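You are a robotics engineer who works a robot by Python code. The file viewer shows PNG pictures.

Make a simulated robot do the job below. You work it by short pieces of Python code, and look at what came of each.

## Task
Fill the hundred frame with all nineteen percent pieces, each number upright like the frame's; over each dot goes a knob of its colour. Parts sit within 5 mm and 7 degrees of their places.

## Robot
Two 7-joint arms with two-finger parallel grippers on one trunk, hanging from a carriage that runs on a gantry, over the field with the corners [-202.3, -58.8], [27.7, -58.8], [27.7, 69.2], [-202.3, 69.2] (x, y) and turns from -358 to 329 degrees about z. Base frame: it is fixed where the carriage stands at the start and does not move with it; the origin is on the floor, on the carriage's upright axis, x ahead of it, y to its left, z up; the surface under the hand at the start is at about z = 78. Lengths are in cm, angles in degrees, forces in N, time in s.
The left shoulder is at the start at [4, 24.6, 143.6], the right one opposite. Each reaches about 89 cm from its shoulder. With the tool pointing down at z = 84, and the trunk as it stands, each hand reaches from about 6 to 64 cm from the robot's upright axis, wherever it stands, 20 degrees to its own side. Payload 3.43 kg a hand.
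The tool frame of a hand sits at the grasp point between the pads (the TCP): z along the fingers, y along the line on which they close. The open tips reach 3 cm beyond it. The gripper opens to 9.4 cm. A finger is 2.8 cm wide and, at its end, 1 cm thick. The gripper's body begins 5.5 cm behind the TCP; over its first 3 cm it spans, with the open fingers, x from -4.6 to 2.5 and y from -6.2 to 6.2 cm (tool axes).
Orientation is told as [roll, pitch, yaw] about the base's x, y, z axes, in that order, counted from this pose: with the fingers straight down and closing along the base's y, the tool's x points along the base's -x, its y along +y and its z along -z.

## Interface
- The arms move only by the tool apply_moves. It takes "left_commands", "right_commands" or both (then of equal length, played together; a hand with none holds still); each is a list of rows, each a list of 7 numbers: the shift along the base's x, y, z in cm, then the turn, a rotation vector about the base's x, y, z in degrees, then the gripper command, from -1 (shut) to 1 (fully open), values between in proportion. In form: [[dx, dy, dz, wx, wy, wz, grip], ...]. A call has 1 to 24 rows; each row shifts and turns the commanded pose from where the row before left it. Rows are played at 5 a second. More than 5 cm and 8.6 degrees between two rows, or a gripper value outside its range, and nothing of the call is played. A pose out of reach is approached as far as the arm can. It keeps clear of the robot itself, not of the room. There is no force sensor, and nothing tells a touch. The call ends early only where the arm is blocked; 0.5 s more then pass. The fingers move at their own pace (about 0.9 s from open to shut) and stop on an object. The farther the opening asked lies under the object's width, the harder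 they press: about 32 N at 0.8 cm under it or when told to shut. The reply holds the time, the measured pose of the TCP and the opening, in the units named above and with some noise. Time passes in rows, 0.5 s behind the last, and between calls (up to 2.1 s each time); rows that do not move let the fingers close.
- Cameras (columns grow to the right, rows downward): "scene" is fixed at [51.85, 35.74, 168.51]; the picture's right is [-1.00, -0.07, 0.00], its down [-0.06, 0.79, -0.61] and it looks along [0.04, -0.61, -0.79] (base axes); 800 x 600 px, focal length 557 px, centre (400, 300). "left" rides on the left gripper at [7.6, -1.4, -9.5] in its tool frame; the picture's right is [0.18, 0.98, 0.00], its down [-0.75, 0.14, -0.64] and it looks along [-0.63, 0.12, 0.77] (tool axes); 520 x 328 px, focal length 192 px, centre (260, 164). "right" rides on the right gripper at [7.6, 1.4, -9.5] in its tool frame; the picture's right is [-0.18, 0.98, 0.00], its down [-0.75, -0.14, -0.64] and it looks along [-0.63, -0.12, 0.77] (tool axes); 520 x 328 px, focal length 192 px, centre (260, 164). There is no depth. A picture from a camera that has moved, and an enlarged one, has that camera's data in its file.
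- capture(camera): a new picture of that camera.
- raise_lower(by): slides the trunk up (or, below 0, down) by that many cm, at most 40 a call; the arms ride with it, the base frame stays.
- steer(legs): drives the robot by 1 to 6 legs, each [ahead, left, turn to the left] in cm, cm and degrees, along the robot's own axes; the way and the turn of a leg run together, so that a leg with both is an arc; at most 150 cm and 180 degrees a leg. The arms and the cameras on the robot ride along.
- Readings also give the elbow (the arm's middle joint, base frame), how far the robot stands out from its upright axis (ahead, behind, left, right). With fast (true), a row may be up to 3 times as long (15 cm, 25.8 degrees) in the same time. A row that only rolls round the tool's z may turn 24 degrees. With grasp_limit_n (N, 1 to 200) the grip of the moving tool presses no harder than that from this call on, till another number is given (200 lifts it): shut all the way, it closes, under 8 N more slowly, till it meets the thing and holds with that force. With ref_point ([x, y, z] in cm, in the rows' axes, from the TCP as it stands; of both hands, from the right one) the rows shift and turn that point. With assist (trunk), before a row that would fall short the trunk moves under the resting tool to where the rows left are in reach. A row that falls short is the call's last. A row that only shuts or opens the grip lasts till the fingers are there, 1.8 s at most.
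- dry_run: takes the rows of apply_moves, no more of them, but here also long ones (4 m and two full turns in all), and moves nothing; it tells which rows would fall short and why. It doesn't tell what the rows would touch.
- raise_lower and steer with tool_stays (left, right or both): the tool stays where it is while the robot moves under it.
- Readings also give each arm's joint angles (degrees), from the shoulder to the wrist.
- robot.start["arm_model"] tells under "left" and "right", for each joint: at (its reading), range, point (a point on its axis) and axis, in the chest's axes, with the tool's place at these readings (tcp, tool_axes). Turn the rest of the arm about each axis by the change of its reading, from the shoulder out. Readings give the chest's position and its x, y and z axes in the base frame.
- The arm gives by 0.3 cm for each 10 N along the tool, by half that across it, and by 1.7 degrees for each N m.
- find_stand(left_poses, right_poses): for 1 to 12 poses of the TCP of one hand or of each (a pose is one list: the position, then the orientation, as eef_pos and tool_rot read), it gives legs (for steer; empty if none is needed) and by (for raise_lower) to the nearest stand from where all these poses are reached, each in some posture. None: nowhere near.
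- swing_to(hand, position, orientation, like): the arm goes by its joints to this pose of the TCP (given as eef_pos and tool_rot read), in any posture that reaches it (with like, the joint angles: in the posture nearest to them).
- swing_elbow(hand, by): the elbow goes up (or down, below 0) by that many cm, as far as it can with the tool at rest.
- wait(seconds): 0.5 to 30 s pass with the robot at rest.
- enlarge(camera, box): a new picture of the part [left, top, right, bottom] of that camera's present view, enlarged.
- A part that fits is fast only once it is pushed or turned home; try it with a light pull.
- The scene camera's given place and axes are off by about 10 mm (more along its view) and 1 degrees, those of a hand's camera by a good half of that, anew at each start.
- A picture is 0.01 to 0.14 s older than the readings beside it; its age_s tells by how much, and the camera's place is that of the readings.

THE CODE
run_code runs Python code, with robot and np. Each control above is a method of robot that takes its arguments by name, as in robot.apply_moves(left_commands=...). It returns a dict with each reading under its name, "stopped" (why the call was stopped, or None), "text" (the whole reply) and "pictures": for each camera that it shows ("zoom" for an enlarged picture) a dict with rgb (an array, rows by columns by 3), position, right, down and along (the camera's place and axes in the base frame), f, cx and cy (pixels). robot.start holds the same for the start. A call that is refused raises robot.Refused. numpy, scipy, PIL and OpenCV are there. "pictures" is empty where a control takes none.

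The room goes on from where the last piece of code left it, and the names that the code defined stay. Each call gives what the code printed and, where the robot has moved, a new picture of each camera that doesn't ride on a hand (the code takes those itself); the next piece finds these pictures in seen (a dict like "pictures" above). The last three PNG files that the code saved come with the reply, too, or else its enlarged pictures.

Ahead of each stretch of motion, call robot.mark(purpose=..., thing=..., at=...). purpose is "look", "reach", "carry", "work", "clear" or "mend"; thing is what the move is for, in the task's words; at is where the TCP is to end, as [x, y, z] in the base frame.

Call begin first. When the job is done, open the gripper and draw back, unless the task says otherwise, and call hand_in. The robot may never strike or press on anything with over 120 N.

Request:
begin()

```text
The code runs in /workdir/runs/start0.
clock: 0.0
left_eef_pos: [50.46, 3.82, 105.83]
left_tool_rot: [0.0, 0.0, 0.1]
left_opening: 9.39
left_joint angles: [22.0, -8.5, -24.2, 89.3, 4.2, -112.9, 21.6]
left_elbow: [19.33, 18.47, 113.8]
right_eef_pos: [42.07, -44.55, 105.25]
right_tool_rot: [0.0, 0.1, 0.0]
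right_opening: 9.38
right_joint angles: [50.6, 69.6, -60.6, 97.5, -83.6, -13.7, 113.7]
right_elbow: [16.26, -55.29, 135.29]
trunk travel left (down, up): [-58.9, 19.2]
robot x, y, heading: [-0.25, -0.06, -0.1]
stands out: [55.4, 9.4, 31.1, 62.8]
chest position: [0.11, -0.01, 143.54]
chest axes: [[1.0, 0.0, 0.0], [0.0, 1.0, 0.0], [0.0, 0.0, 1.0]]
at 0 s; pictures: scene
```

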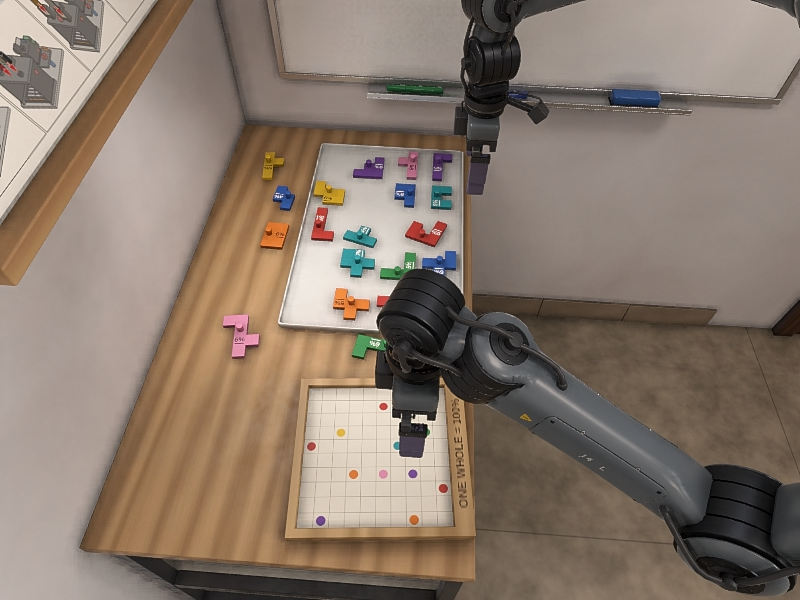

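```python
import numpy as np, cv2, json
from PIL import Image
print(robot.start.keys())
print(robot.start['arm_model'])
def save(p,name,scale=1):
    im=Image.fromarray(np.asarray(p['rgb']).astype(np.uint8))
    if scale!=1: im=im.resize((int(im.width*scale),int(im.height*scale)),Image.LANCZOS)
    im.save(name)
pl=robot.capture(camera='left'); pr=robot.capture(camera='right')
print(pl['text'])
for k,v in pl['pictures']['left'].items():
    if k!='rgb': print(k,v)
save(pl['pictures']['left'],'l0.png',2); save(pr['pictures']['right'],'r0.png',2)
z=robot.enlarge(camera='scene',box=[210,130,490,370])
print(z['pictures']['zoom']['rgb'].shape)
save(z['pictures']['zoom'],'z0.png')
```

```text
dict_keys(['stopped', 'text', 'clock', 'left_eef_pos', 'left_tool_rot', 'left_opening', 'left_joint angles', 'left_elbow', 'right_eef_pos', 'right_tool_rot', 'right_opening', 'right_joint angles', 'right_elbow', 'trunk travel left (down, up)', 'robot x, y, heading', 'stands out', 'chest position', 'chest axes', 'pictures', 'arm_model'])
{'left': {'at': [22.04, -8.49, -24.16, 89.33, 4.23, -112.86, 21.57], 'range': [[-66.0, 170.0], [-23.0, 147.0], [-147.0, 147.0], [2.0, 144.0], [-84.0, 84.0], [-115.0, 115.0], [-172.0, 172.0]], 'point': [[4.0, 17.32, 0.0], [4.0, 24.62, 0.0], [7.77, 23.12, -9.32], [19.15, 18.35, -29.81], [43.69, 6.39, -21.72], [50.39, 3.75, -18.69], [50.39, 3.75, -24.19]], 'axis': [[0.0, -1.0, 0.0], [0.927, 0.0, 0.3752], [-0.3711, 0.1477, 0.9168], [-0.43, -0.9024, -0.0287], [-0.3614, 0.1429, 0.9214], [-0.3678, -0.9299, 0.0], [-0.0001, 0.0, 1.0]], 'slides': [False, False, False, False, False, False, False], 'tcp': [50.39, 3.75, -37.69], 'tool_axes': [[-1.0, 0.0, -0.0001], [0.0, 1.0, 0.0], [0.0001, 0.0, -1.0]]}, 'right': {'at': [50.65, 69.59, -60.59, 97.46, -83.65, -13.75, 113.68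], 'range': [[-66.0, 170.0], [-23.0, 147.0], [-147.0, 147.0], [2.0, 144.0], [-84.0, 84.0], [-115.0, 115.0], [-172.0, 172.0]], 'point': [[4.0, -17.32, 0.0], [4.0, -24.62, 0.0], [6.74, -34.14, -2.25], [16.08, -55.42, -7.92], [42.77, -46.24, -11.72], [42.02, -44.54, -19.31], [42.02, -44.54, -24.81]], 'axis': [[0.0, -1.0, 0.0], [-0.6341, 0.0, -0.7733], [0.2696, -0.9372, -0.2211], [0.1965, -0.1712, 0.9654], [0.3897, -0.8899, -0.2371], [0.916, 0.4013, -0.0006], [-0.0004, -0.0007, -1.0]], 'slides': [False, False, False, False, False, False, False], 'tcp': [42.01, -44.55, -38.31], 'tool_axes': [[-1.0, 0.0003, 0.0004], [0.0003, 1.0, -0.0007], [-0.0004, -0.0007, -1.0]]}}
taken
position [ 42.89   2.23 115.44]
right [-1.830e-01  9.831e-01 -9.000e-04]
down [0.7537 0.1408 0.642 ]
along [ 0.6312  0.1168 -0.7667]
f 191.9
cx 260.0
cy 164.0
age_s 0.024
(600, 800, 3)
at 0 s; pictures: l0.png, r0.png, z0.png
```

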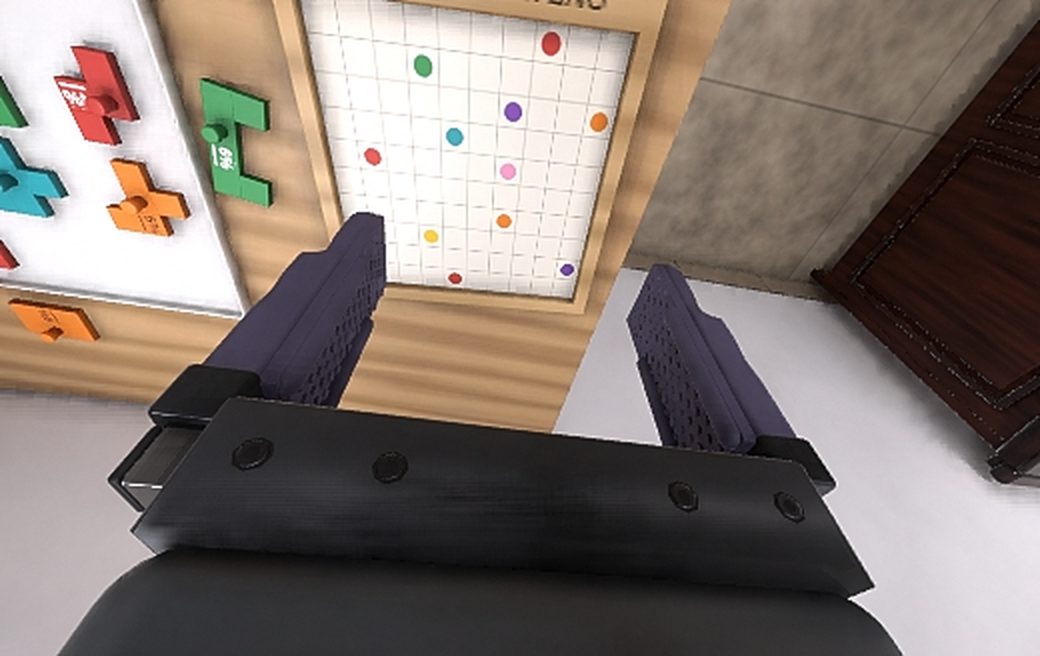

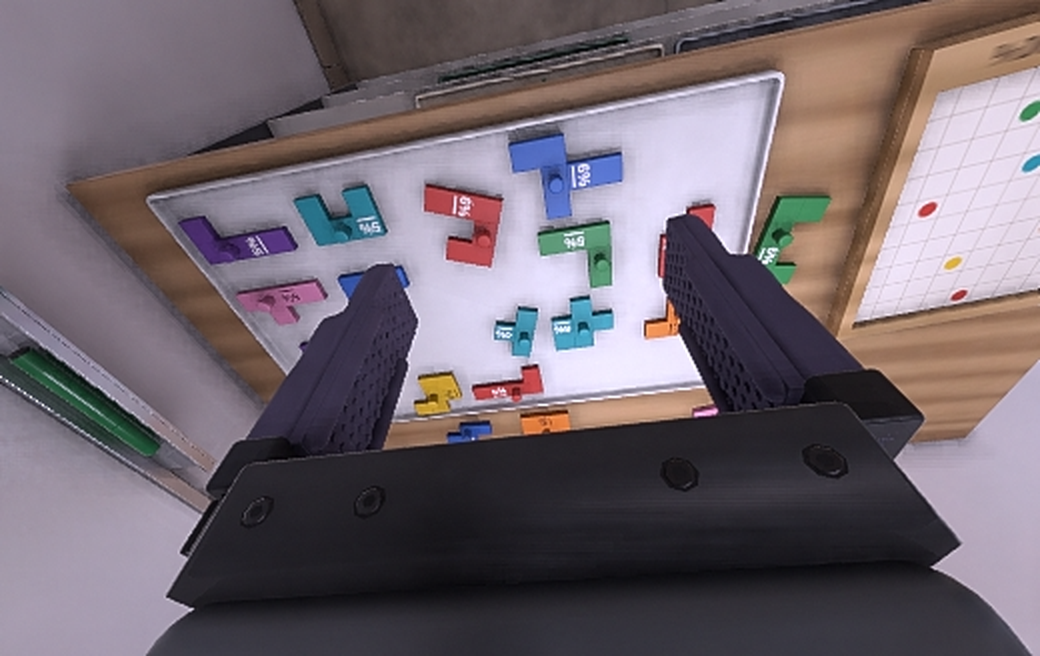

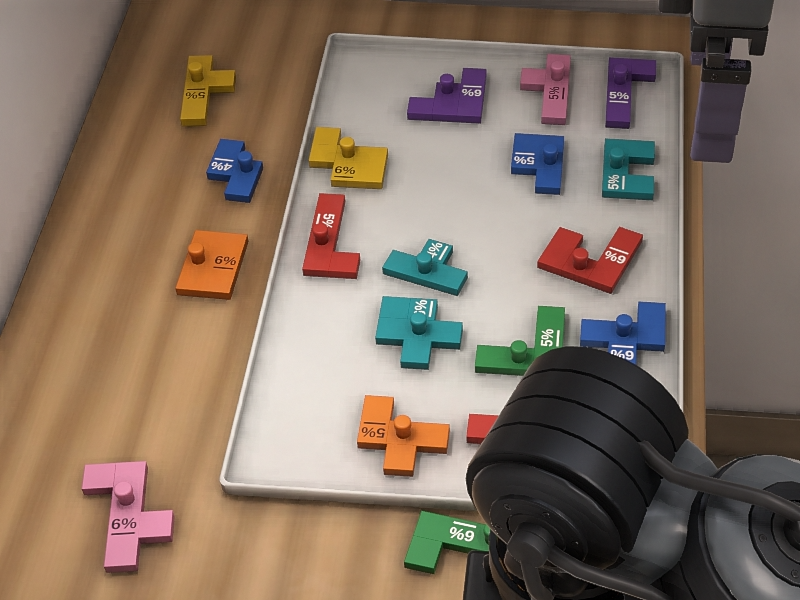

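```python
S0=robot.capture(camera='scene')['pictures']['scene']
L0=pl['pictures']['left']; R0=pr['pictures']['right']
for k,v in S0.items():
    if k!='rgb': print(k,v)
Z={}
def zoom(cam,box,name):
    z=robot.enlarge(camera=cam,box=box)['pictures']['zoom']; Z[name]=z; save(z,name+'.png'); 
    print(name,z['rgb'].shape,{k:v for k,v in z.items() if k!='rgb'})
    return z
zoom('scene',[340,140,473,240],'za')
zoom('scene',[240,145,373,245],'zb')
zoom('scene',[270,370,500,550],'zc')
```

```text
position [ 51.85  35.74 168.51]
right [-0.9974 -0.0714  0.    ]
down [-0.0566  0.7901 -0.6103]
along [ 0.0436 -0.6088 -0.7922]
f 557.1
cx 400.0
cy 300.0
age_s 0.04
za (600, 800, 3) {'position': array([ 51.85,  35.74, 168.51]), 'right': array([-0.9974, -0.0714,  0.    ]), 'down': array([-0.0566,  0.7901, -0.6103]), 'along': array([ 0.0436, -0.6088, -0.7922]), 'f': 3342.7, 'cx': 361.0, 'cy': 960.0, 'age_s': 0.04}
zb (600, 800, 3) {'position': array([ 51.85,  35.74, 168.51]), 'right': array([-0.9974, -0.0714,  0.    ]), 'down': array([-0.0566,  0.7901, -0.6103]), 'along': array([ 0.0436, -0.6088, -0.7922]), 'f': 3342.7, 'cx': 961.0, 'cy': 930.0, 'age_s': 0.04}
zc (600, 800, 3) {'position': array([ 51.85,  35.74, 168.51]), 'right': array([-0.9974, -0.0714,  0.    ]), 'down': array([-0.0566,  0.7901, -0.6103]), 'along': array([ 0.0436, -0.6088, -0.7922]), 'f': 1857.0, 'cx': 450.0, 'cy': -233.3, 'age_s': 0.04}
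at 0 s; pictures: za.png, zb.png, zc.png
```

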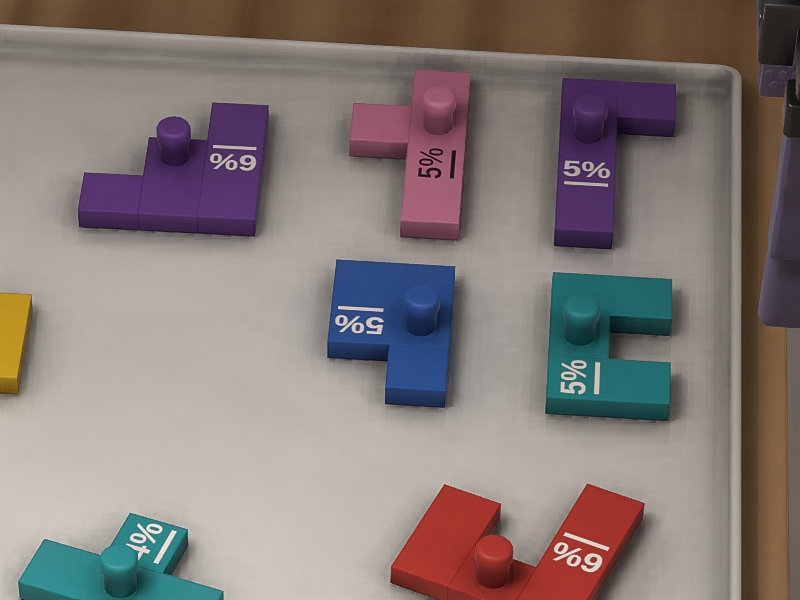

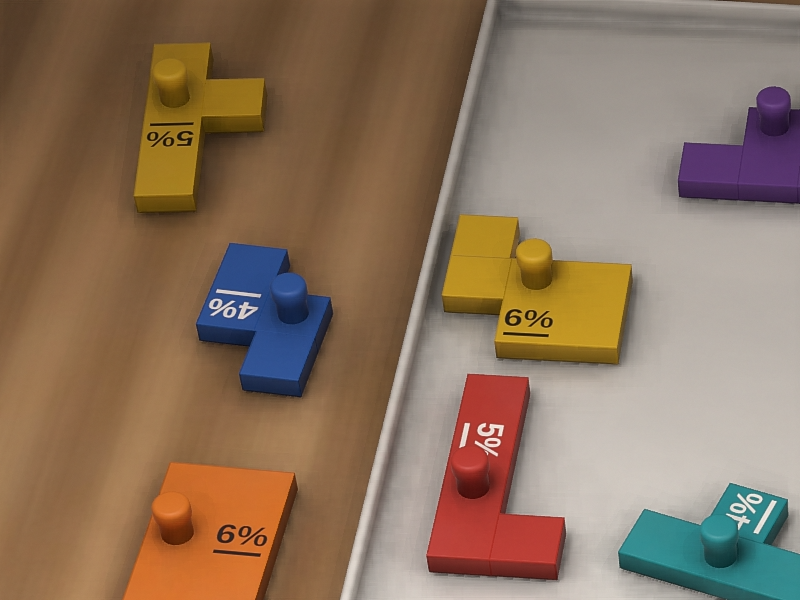

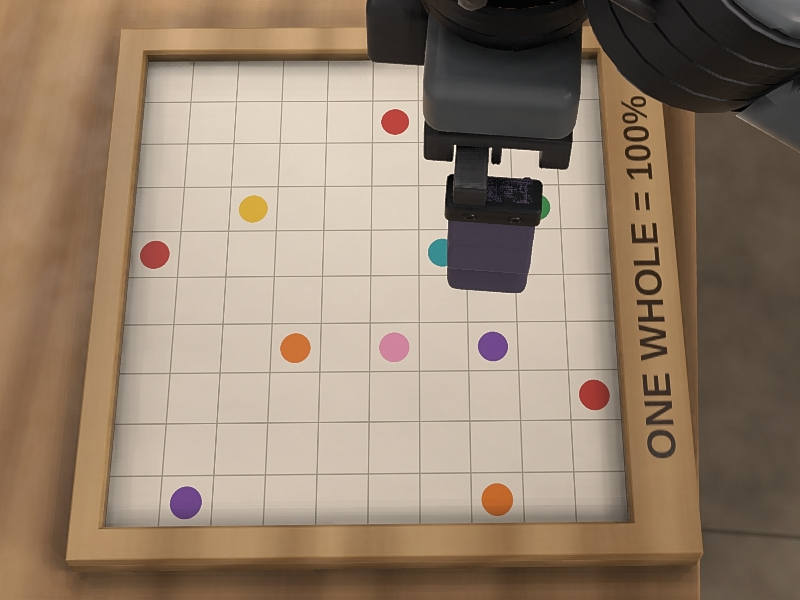

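```python
zoom('scene',[330,205,463,305],'zd')
zoom('scene',[300,265,433,365],'ze')
zoom('scene',[200,280,333,380],'zf')
```

```text
zd (600, 800, 3) {'position': array([ 51.85,  35.74, 168.51]), 'right': array([-0.9974, -0.0714,  0.    ]), 'down': array([-0.0566,  0.7901, -0.6103]), 'along': array([ 0.0436, -0.6088, -0.7922]), 'f': 3342.7, 'cx': 421.0, 'cy': 570.0, 'age_s': 0.04}
ze (600, 800, 3) {'position': array([ 51.85,  35.74, 168.51]), 'right': array([-0.9974, -0.0714,  0.    ]), 'down': array([-0.0566,  0.7901, -0.6103]), 'along': array([ 0.0436, -0.6088, -0.7922]), 'f': 3342.7, 'cx': 601.0, 'cy': 210.0, 'age_s': 0.04}
zf (600, 800, 3) {'position': array([ 51.85,  35.74, 168.51]), 'right': array([-0.9974, -0.0714,  0.    ]), 'down': array([-0.0566,  0.7901, -0.6103]), 'along': array([ 0.0436, -0.6088, -0.7922]), 'f': 3342.7, 'cx': 1201.0, 'cy': 120.0, 'age_s': 0.04}
at 0 s; pictures: zd.png, ze.png, zf.png
```

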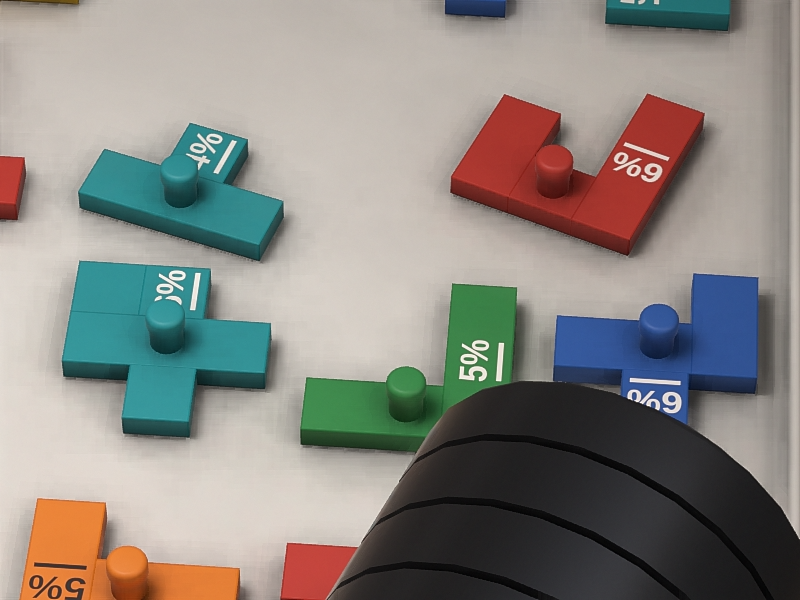

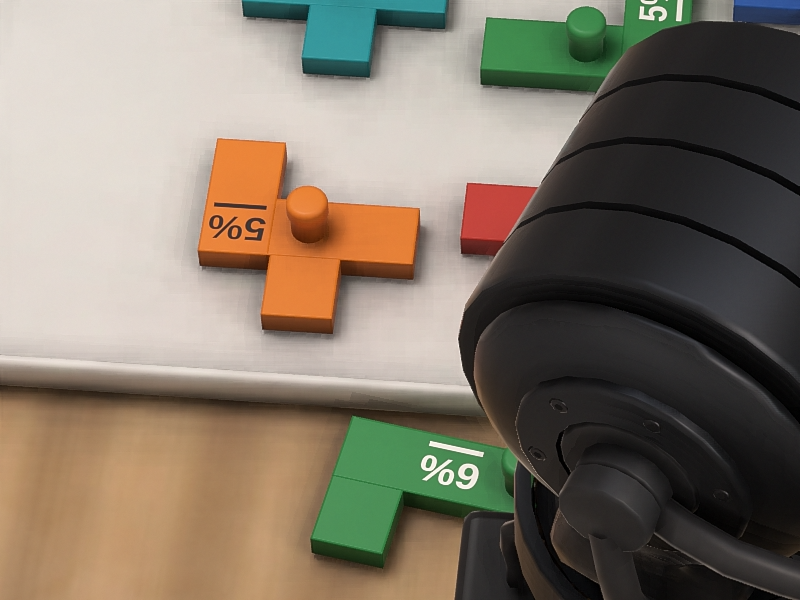

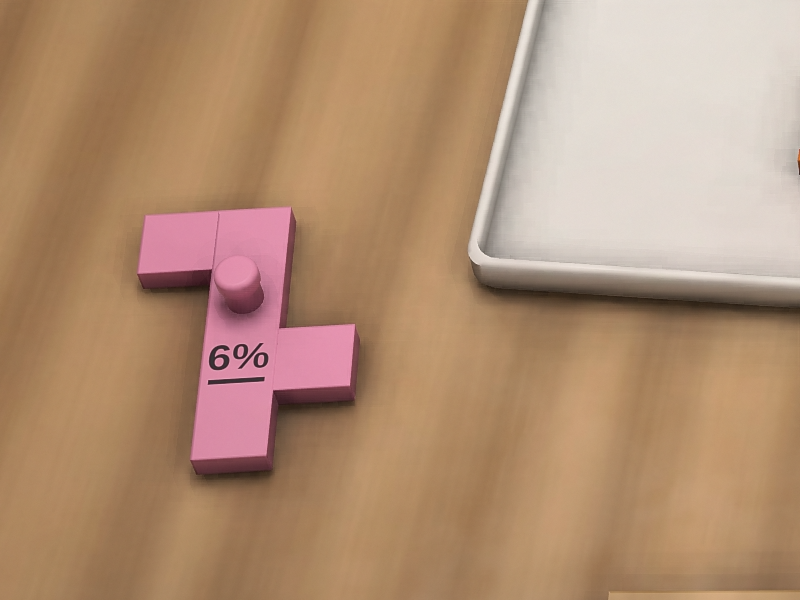

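```python
zoom('scene',[240,190,373,290],'zg')
zoom('left',[0,0,160,120],'zl1')
zoom('right',[200,40,360,160],'zr1')
```

```text
zg (600, 800, 3) {'position': array([ 51.85,  35.74, 168.51]), 'right': array([-0.9974, -0.0714,  0.    ]), 'down': array([-0.0566,  0.7901, -0.6103]), 'along': array([ 0.0436, -0.6088, -0.7922]), 'f': 3342.7, 'cx': 961.0, 'cy': 660.0, 'age_s': 0.04}
zl1 (328, 520, 3) {'position': array([ 42.89,   2.23, 115.44]), 'right': array([-1.830e-01,  9.831e-01, -9.000e-04]), 'down': array([0.7537, 0.1408, 0.642 ]), 'along': array([ 0.6312,  0.1168, -0.7667]), 'f': 524.5, 'cx': 710.7, 'cy': 448.3, 'age_s': 0.024}
zr1 (328, 520, 3) {'position': array([ 34.34, -43.14, 114.77]), 'right': array([ 1.849e-01,  9.828e-01, -9.000e-04]), 'down': array([ 0.7536, -0.1412,  0.6419]), 'along': array([ 0.6308, -0.1194, -0.7668]), 'f': 524.5, 'cx': 205.3, 'cy': 338.9, 'age_s': 0.023}
at 0 s; pictures: zg.png, zl1.png, zr1.png
```

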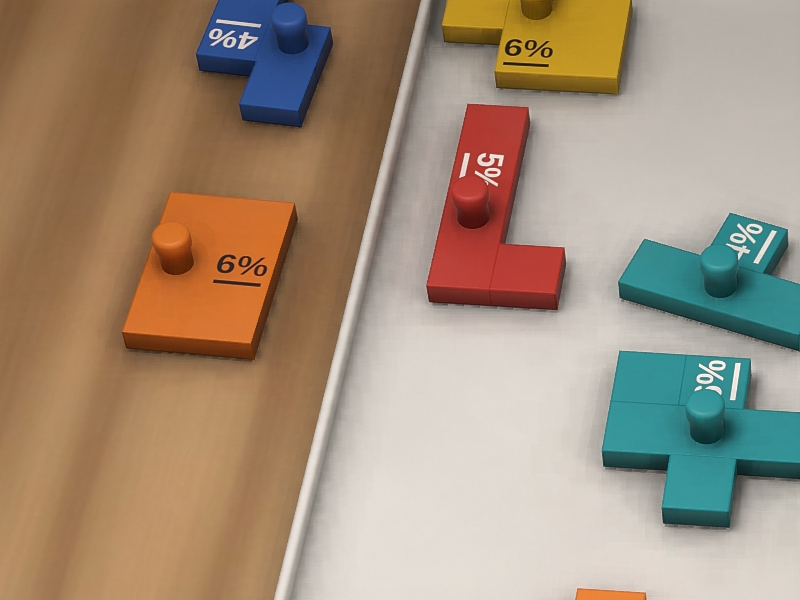

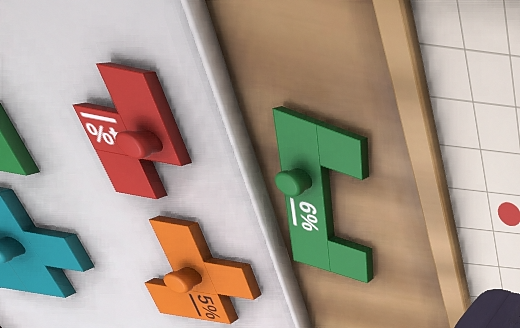

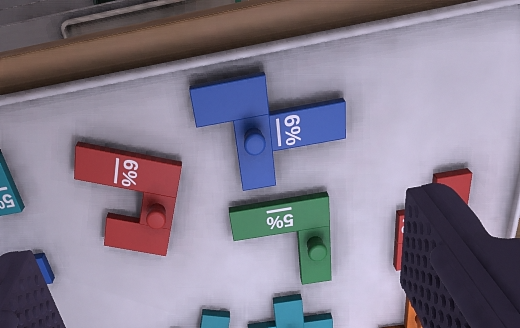

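```python
# shapes as seen in scene picture; up = text's up direction in the picture
raw={
'y5':('yellow',["X.","KX","X.","X."],'D'),
'b4':('blue',["X.","XK",".X"],'D'),
'o6':('orange',["XX","KX","XX"],'U'),
'k6':('pink',["XX.",".K.",".XX",".X."],'U'),
'g6':('green',["XXKX","X..X"],'D'),
'p6':('purple',["..X",".KX","XXX"],'D'),
'k5':('pink',[".X","XK",".X",".X"],'L'),
'p5':('purple',["XX","K.","X.","X."],'U'),
'b5':('blue',["XX","XK",".X"],'D'),
't5':('teal',["XX","K.","XX"],'L'),
'y6':('yellow',["X..","XKX",".XX"],'U'),
'r5':('red',["X.","X.","K.","XX"],'R'),
't4':('teal',[".X.","XKX"],'L'),
'r6':('red',["..X","X.X","XKX"],'D'),
't6':('teal',["XX.","XKX",".X."],'L'),
'g5':('green',["..X","..X","XKX"],'L'),
'b6':('blue',["..X","XKX",".X.",".X."],'D'),
'o5':('orange',["X..","XKX",".X."],'D'),
'r4':('red',["XX.",".KX"],'L'),
}
SH={}
for n,(col,rows,up) in raw.items():
    a=np.array([list(r) for r in rows])
    k={'U':0,'R':1,'D':2,'L':3}[up]   # rot90 ccw count to make the text upright
    a=np.rot90(a,k)
    kr,kc=np.argwhere(a=='K')[0]
    SH[n]=[(int(r-kr),int(c-kc)) for r,c in np.argwhere(a!='.')]
    assert len(SH[n])==int(n[1])
dots_p=[('red',5,1),('yellow',2,3),('green',8,3),('red',0,4),('teal',6,4),('orange',3,6),('pink',5,6),('purple',7,6),('red',9,7),('purple',1,9),('orange',7,9)]
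DOTS={(pc,9-pr):c for c,pc,pr in dots_p}  # (row from far, col from left)
opts={}
for n,sh in SH.items():
    L=[]
    for r in range(10):
        for c in range(10):
            cells=[(r+a,c+b) for a,b in sh]
            if not all(0<=a<10 and 0<=b<10 for a,b in cells): continue
            if any(q in DOTS and (q!=(r,c) or DOTS[q]!=raw[n][0]) for q in cells): continue
            L.append(((r,c),sum(1<<(a*10+b) for a,b in cells)))
    opts[n]=L
by={i:[] for i in range(100)}
for n,L in opts.items():
    for p,m in L:
        by[(m&-m).bit_length()-1].append((n,p,m))
sols=[]
def rec(m,used):
    if len(used)==19: sols.append(dict(used)); return
    i=((~m)&(m+1)).bit_length()-1
    for n,p,mm in by[i]:
        if n not in used and not mm&m:
            used[n]=p; rec(m|mm,used); del used[n]
import time; t=time.time(); rec(0,{}); print(len(sols),time.time()-t)
for s in sols[:4]:
    g=[['']*10 for _ in range(10)]
    for n,(r,c) in s.items():
        for a,b in SH[n]: g[r+a][c+b]=n+('*' if (a,b)==(0,0) else ' ')
    print('\n'.join(' '.join(x) for x in g)); print(s)
def ray(p,u,v):
    d=np.array(p['along'])+np.array(p['right'])*(u-p['cx'])/p['f']+np.array(p['down'])*(v-p['cy'])/p['f']
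    return d
def bp(p,u,v,z):
    d=ray(p,u,v); o=np.array(p['position']); return o+d*(z-o[2])/d[2]
for u,v in [(395,121),(253,208),(154,254),(295,348),(492,346),(594,394),(185,502),(497,499)]:
    print(bp(Z['zc'],u,v,78.5))
for u,v in [(373,156),(431,236),(455,278),(504,221),(513,111),(551,43),(567,269),(598,121)]:
    print(bp(L0,u/2,v/2,78.5))
```

```text
1 0.0007066726684570312
p5  p5  t6  t6  r6  r6* r6  t5  t5* t5 
p5* t6  t6* t6  r6  y6  r6  t5  b4  t5 
p5  b6  t6  o5  r6  y6  y6* y6  b4* b4 
p5  b6  o5  o5* o5  g6  y6  y6  g6  b4 
b6  b6* b6  k5  o5  g6  g6* g6  g6  r4 
b6  k5  k5  k5* k5  t4  k6  k6  r4* r4 
o6  o6  p6  p6  p6  t4* t4  k6* r4  y5 
o6* o6  p6  p6* b5  t4  g5  k6  k6  y5 
o6  o6  p6  r5  b5* b5  g5* k6  y5  y5*
r5  r5  r5* r5  b5  b5  g5  g5  g5  y5 
{'p5': (1, 0), 't6': (1, 2), 'r6': (0, 5), 't5': (0, 8), 'y6': (2, 6), 'b4': (2, 8), 'b6': (4, 1), 'o5': (3, 3), 'g6': (4, 6), 'k5': (5, 3), 'r4': (5, 8), 't4': (6, 5), 'k6': (6, 7), 'o6': (7, 0), 'p6': (7, 3), 'y5': (8, 9), 'b5': (8, 4), 'g5': (8, 6), 'r5': (9, 2)}
[58.02559148 -9.42555661 78.5       ]
[64.9072167 -3.9683881 78.5      ]
[69.59301672 -1.12849777 78.5       ]
[61.84050022  3.19483636 78.5       ]
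[52.16008735  2.40125325 78.5       ]
[47.08403951  4.4157152  78.5       ]
[66.08653204 10.86084775 78.5       ]
[51.50457213  9.68045581 78.5       ]
[55.62964403 -9.08394035 78.5       ]
[62.67548401 -3.58656827 78.5       ]
[67.39560013 -0.7262849  78.5       ]
[59.63656958  3.65824451 78.5       ]
[49.70453702  2.85984574 78.5       ]
[44.57555724  4.95263842 78.5       ]
[63.92831824 11.42957014 78.5       ]
[49.11244222 10.21627969 78.5       ]
at 0 s; pictures: none, as the robot has not moved
```

```python
SOL=sols[0]
for i in range(4):
    r=robot.capture(camera='left'); p=r['pictures']['left']; print(r.keys(),p['position'],p['right'],p['down'],p['along'])
zoom('left',[140,0,340,160],'zl2')
zoom('scene',[275,465,408,565],'zh')
zoom('scene',[370,465,503,565],'zi')
print(robot.dry_run(left_commands=[[0,0,0,0,0,0,1]])['text'])
```

```text
dict_keys(['stopped', 'text', 'taken', 'pictures']) [ 42.89   2.23 115.44] [-1.830e-01  9.831e-01 -9.000e-04] [0.7537 0.1408 0.642 ] [ 0.6312  0.1168 -0.7667]
dict_keys(['stopped', 'text', 'taken', 'pictures']) [ 42.89   2.23 115.44] [-1.830e-01  9.831e-01 -9.000e-04] [0.7537 0.1408 0.642 ] [ 0.6312  0.1168 -0.7667]
dict_keys(['stopped', 'text', 'taken', 'pictures']) [ 42.89   2.23 115.44] [-1.830e-01  9.831e-01 -9.000e-04] [0.7537 0.1408 0.642 ] [ 0.6312  0.1168 -0.7667]
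dict_keys(['stopped', 'text', 'taken', 'pictures']) [ 42.89   2.23 115.44] [-1.830e-01  9.831e-01 -9.000e-04] [0.7537 0.1408 0.642 ] [ 0.6312  0.1168 -0.7667]
zl2 (328, 520, 3) {'position': array([ 42.89,   2.23, 115.44]), 'right': array([-1.830e-01,  9.831e-01, -9.000e-04]), 'down': array([0.7537, 0.1408, 0.642 ]), 'along': array([ 0.6312,  0.1168, -0.7667]), 'f': 393.4, 'cx': 301.0, 'cy': 336.2, 'age_s': 0.024}
zh (600, 800, 3) {'position': array([ 51.85,  35.74, 168.51]), 'right': array([-0.9974, -0.0714,  0.    ]), 'down': array([-0.0566,  0.7901, -0.6103]), 'along': array([ 0.0436, -0.6088, -0.7922]), 'f': 3342.7, 'cx': 751.0, 'cy': -990.0, 'age_s': 0.04}
zi (600, 800, 3) {'position': array([ 51.85,  35.74, 168.51]), 'right': array([-0.9974, -0.0714,  0.    ]), 'down': array([-0.0566,  0.7901, -0.6103]), 'along': array([ 0.0436, -0.6088, -0.7922]), 'f': 3342.7, 'cx': 181.0, 'cy': -990.0, 'age_s': 0.04}
every row is in reach
at 0 s; pictures: scene, zl2.png, zh.png, zi.png
```

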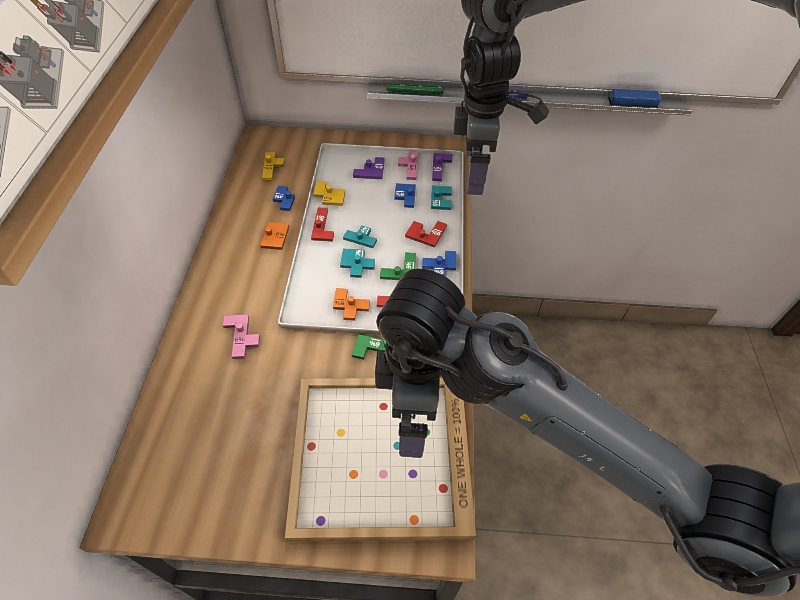

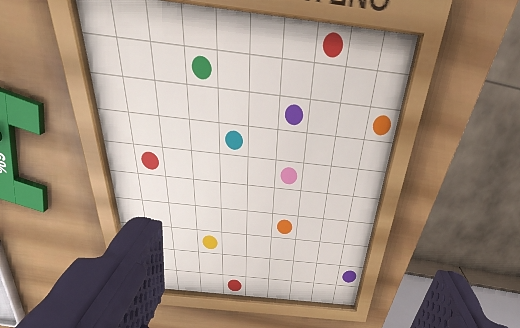

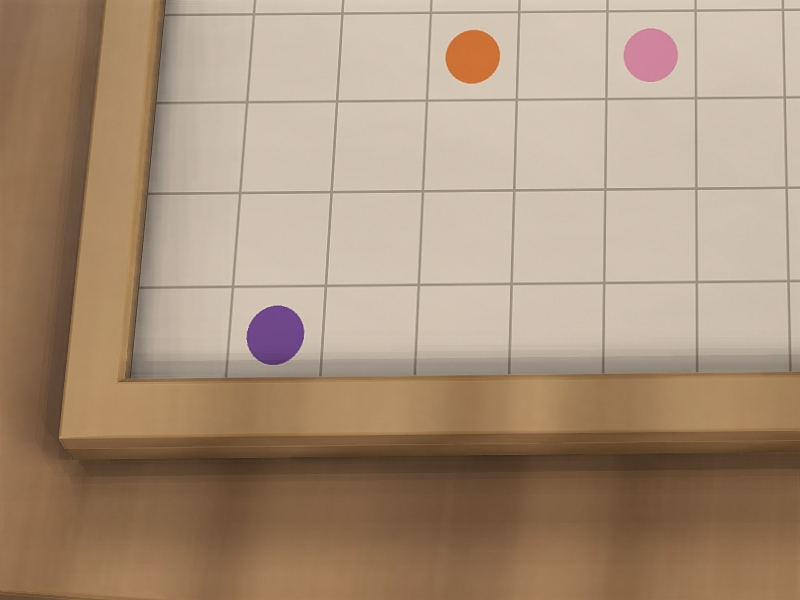

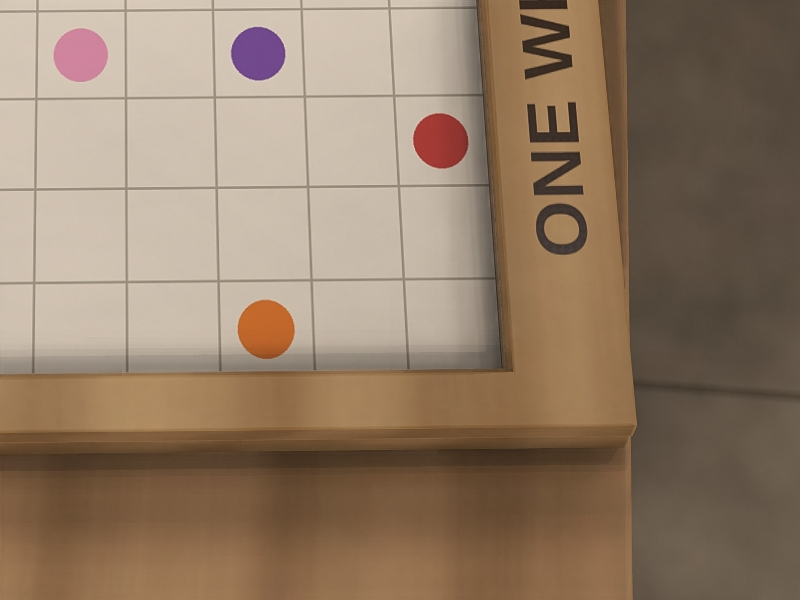

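```python
lib=r'''
import numpy as np, cv2
from PIL import Image
from scipy.spatial.transform import Rotation as Rot
from scipy.optimize import least_squares
from scipy.ndimage import map_coordinates, gaussian_filter1d
def Rz(a):
    a=np.radians(a); c,s=np.cos(a),np.sin(a); return np.array([[c,-s,0],[s,c,0],[0,0,1.]])
def nomR(p):
    M=np.array([p['right'],p['down'],p['along']],float).T
    U,_,Vt=np.linalg.svd(M); return U@Vt
def corr(R,o,c):
    return R@Rot.from_rotvec(np.radians(c[3:6])).as_matrix(), o+R@np.asarray(c[:3])
def proj(cam,p,X):
    R,o=cam; q=(np.asarray(X,float)-o)@R
    return np.stack([p['cx']+p['f']*q[...,0]/q[...,2],p['cy']+p['f']*q[...,1]/q[...,2]],-1)
def back(cam,p,uv,z):
    R,o=cam; uv=np.asarray(uv,float)
    d=np.stack([(uv[...,0]-p['cx'])/p['f'],(uv[...,1]-p['cy'])/p['f'],np.ones(uv.shape[:-1])],-1)@R.T
    return o+d*((z-o[2])/d[...,2])[...,None]
def samp(p,uv):
    im=p['rgb']
    m=uv.astype(np.float32)-0.5
    return cv2.remap(np.ascontiguousarray(im).astype(np.float32),m[...,0],m[...,1],cv2.INTER_LINEAR,borderMode=cv2.BORDER_REPLICATE)
def inside(p,uv,m=3):
    h,w=p['rgb'].shape[:2]
    return (uv[...,0]>m)&(uv[...,0]<w-m)&(uv[...,1]>m)&(uv[...,1]<h-m)
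def grid_pts():
    P=[];D=[]
    for i in range(1,10):
        for j in range(10):
            for t in (0.25,0.75):
                P.append((i-5,j+t-5,0)); D.append((0,1,0))
                P.append((j+t-5,i-5,0)); D.append((1,0,0))
    return np.array(P,float),np.array(D,float)
def measure_lines(cam,p,X,D,rng_cm=0.3):
    """dark thin lines on a light ground"""
    uv=proj(cam,p,X); t=proj(cam,p,X+0.01*D)-uv; t/=np.linalg.norm(t,axis=1)[:,None]
    n=np.stack([-t[:,1],t[:,0]],1)
    Nw=np.cross(D,[0,0,1.]); sc=np.abs(((proj(cam,p,X+0.01*Nw)-uv)*n).sum(1))/0.01  # px/cm
    s=np.linspace(-rng_cm-0.15,rng_cm+0.15,int((2*rng_cm+0.3)/0.01)+1)
    prof=0
    for a in np.linspace(-0.3,0.3,7):
        u0=proj(cam,p,X+a*D)
        prof=prof+samp(p,u0[:,None,:]+n[:,None,:]*(sc[:,None]*s[None,:])[...,None])
    prof/=7
    g=prof.mean(2); bg=np.median(prof,axis=1)
    r=gaussian_filter1d(g,4,axis=1,order=2,mode='nearest')
    r[:,:15]=0; r[:,-15:]=0
    k=r.argmax(1); i=np.arange(len(k))
    a,b,c=r[i,k-1],r[i,k],r[i,k+1]; off=0.5*(a-c)/(a-2*b+c-1e-9)
    d=(s[k]+off*0.01)*sc
    ok=inside(p,uv,8)&(bg.min(1)>120)&((bg.max(1)-bg.min(1))<0.22*bg.max(1))&(k>16)&(k<len(s)-17)
    dep=(g[i,np.clip(k-14,0,None)]+g[i,np.clip(k+14,None,len(s)-1)])/2-g[i,k]
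    ok&=(dep>8)&(np.abs(g[i,np.clip(k-14,0,None)]-g[i,np.clip(k+14,None,len(s)-1)])<15)&(g.min(1)>70)
    ok&=((X-cam[1])@cam[0])[:,2]>1
    return ok,uv+n*d[:,None],n
'''
open('/workdir/lib1.py','w').write(lib) if False else None
exec(lib)
# initial PnP from dots
def cell_local(r,c): return np.array([4.5-r,4.5-c,0.])
obsS={(5,8):(395,121),(2,6):(253,208),(0,5):(154,254),(3,3):(295,348),(7,3):(492,346),(9,2):(594,394),(1,0):(185,502),(7,0):(497,499),(5,3):(394,347)}
obsL={(5,8):(150,160),(2,6):(210,242),(0,5):(234,285),(3,3):(284,227),(7,3):(294,114),(9,2):(333,44),(1,0):(349,276),(7,0):(382,125),(5,3):(289,175),(8,6):(201,67),(6,5):(234,140)}
GP,GD=grid_pts()
def fit_frame_free(pics,obs,p0):
    cam=(nomR(p0),np.array(p0['position']))
    def pose(x): return Rot.from_rotvec(np.radians(x[3:6])).as_matrix()
    def f(x): return (proj(cam,p0,np.array([cell_local(*k) for k in obs])*2.5@pose(x).T+x[:3])-np.array(list(obs.values()))).ravel()
    x=least_squares(f,[57,0,78.5,0,0,0]).x
    for it in range(2):
        M=[]
        for p in pics:
            ok,uv,n=measure_lines(cam,p,GP*2.5@pose(x).T+x[:3],GD@pose(x).T,0.25); M.append((p,ok,uv,n))
        def g(x): return np.concatenate([((proj(cam,p,GP[ok]*2.5@pose(x).T+x[:3])-uv[ok])*n[ok]).sum(1) for p,ok,uv,n in M])
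        r=least_squares(g,x,loss='soft_l1',f_scale=0.3); x=r.x
    print(np.round(x,3),len(r.fun),np.percentile(np.abs(r.fun),[50,90,99]))
    return x
fit_frame_free([Z['zc'],Z['zh'],Z['zi']],obsS,Z['zc'])
fit_frame_free([Z['zl2']],obsL,Z['zl2'])
print(robot.dry_run(left_commands=[[0,0,0,0,0,0,1]]).keys())
```

```text
[58.654 -1.744 76.071 -0.54  -0.876  4.912] 502 [0.03910642 0.17429752 0.56656007]
[ 5.6342e+01 -3.7300e-01  7.8250e+01  2.5000e-02  3.2700e-01  4.4830e+00] 343 [0.06200566 0.20754372 0.39475061]
dict_keys(['stopped', 'text', 'every row is in reach', 'pictures'])
at 0 s; pictures: scene
```

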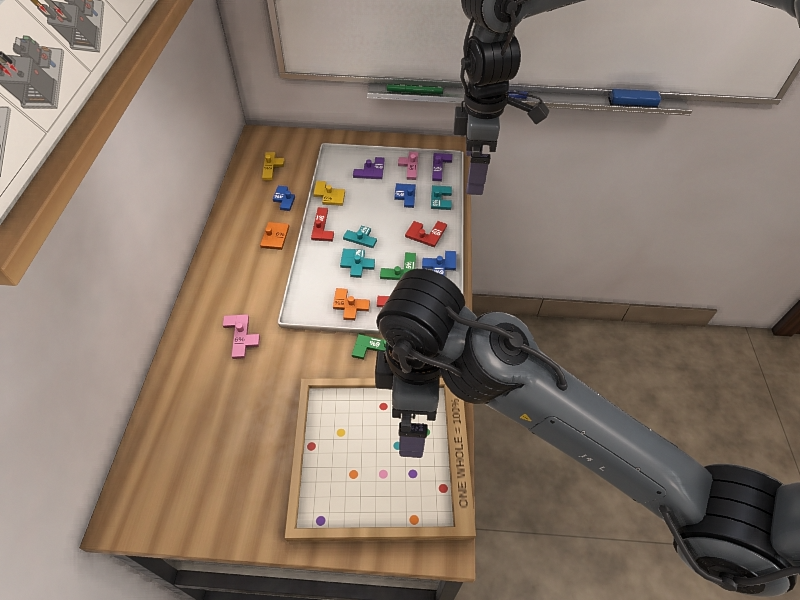

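```python
lib2=r'''
def hires(cam,box,zf):
    """mosaic of enlargements with one pinhole model"""
    W,H=(800,600) if cam=='scene' else (520,328)
    tw,th=W/zf,H/zf
    l,t,r,b=box
    nx=int(np.ceil((r-l)/tw-1e-6)); ny=int(np.ceil((b-t)/th-1e-6))
    l=min(max(l,0),W-nx*tw); t=min(max(t,0),H-ny*th)
    out=np.zeros((ny*H,nx*W,3),np.uint8); first=None
    for j in range(ny):
        for i in range(nx):
            z=robot.enlarge(camera=cam,box=[l+i*tw,t+j*th,l+(i+1)*tw,t+(j+1)*th])['pictures']['zoom']
            if first is None: first=dict(z)
            dx=first['cx']-i*W-z['cx']; dy=first['cy']-j*H-z['cy']
            assert abs(dx)<0.2 and abs(dy)<0.2 and abs(z['f']-first['f'])<0.2,(dx,dy,z['f'],first['f'])
            out[j*H:(j+1)*H,i*W:(i+1)*W]=z['rgb']
    first['rgb']=out; first['cam']=cam
    return first
def outline(cells):
    S=set(cells); E={}
    for r,c in S:
        x,y=-r,-c
        if (r-1,c) not in S: E[(x+.5,y-.5)]=(x+.5,y+.5)
        if (r,c-1) not in S: E[(x+.5,y+.5)]=(x-.5,y+.5)
        if (r+1,c) not in S: E[(x-.5,y+.5)]=(x-.5,y-.5)
        if (r,c+1) not in S: E[(x-.5,y-.5)]=(x+.5,y-.5)
    s=next(iter(E)); P=[s]
    while E[P[-1]]!=s: P.append(E[P[-1]])
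    P=np.array(P); d0=P-np.roll(P,1,0); d1=np.roll(P,-1,0)-P
    keep=np.abs((d0*d1).sum(1))<0.5
    n0=np.stack([d0[:,1],-d0[:,0]],1); n1=np.stack([d1[:,1],-d1[:,0]],1)
    return P[keep],(n0+n1)[keep]
OUT={n:outline(SH[n]) for n in SH}
def poly(n,pitch,ins): 
    P,N=OUT[n]; return P*pitch-N*ins
def edge_samples(n,step=0.2):
    P,N=OUT[n]; A=[];Nn=[];D=[]
    for i in range(len(P)):
        a,b=P[i],P[(i+1)%len(P)]; L=np.linalg.norm(b-a); d=(b-a)/L
        for t in np.arange(0.2,L-0.19,step):
            A.append(a+d*t); Nn.append((d[1],-d[0])); D.append(d)
    return np.array(A),np.array(Nn),np.array(D)
ES={n:edge_samples(n) for n in SH}
def to3(a,z): return np.concatenate([a,np.broadcast_to(np.asarray(z,float).reshape(-1,1),(len(a),1))],1)
def draw_piece(img,cam,p,n,R,t,G,col=(255,255,255),bottom=True,th=1):
    P=poly(n,G['pitch'],G['ins'])
    for z in ([0,-G['th']] if bottom else [0]):
        uv=proj(cam,p,to3(P,z)@R.T+t)
        cv2.polylines(img,[np.round((uv-0.5)*16).astype(np.int32)],True,col,th,cv2.LINE_AA,4)
'''
exec(lib2)
t=time.time()
SA=hires('scene',[200,120,520,600],5)
LA=hires('left',[0,0,390,246],4)
RA=hires('right',[0,0,520,246],4)
print(time.time()-t,SA['rgb'].shape,LA['rgb'].shape,RA['rgb'].shape)
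save(SA,'SA.png',0.5); save(LA,'LA.png'); save(RA,'RA.png')
```

```text
13.863618612289429 (2400, 1600, 3) (984, 1560, 3) (984, 2080, 3)
at 0 s; pictures: SA.png, LA.png
```

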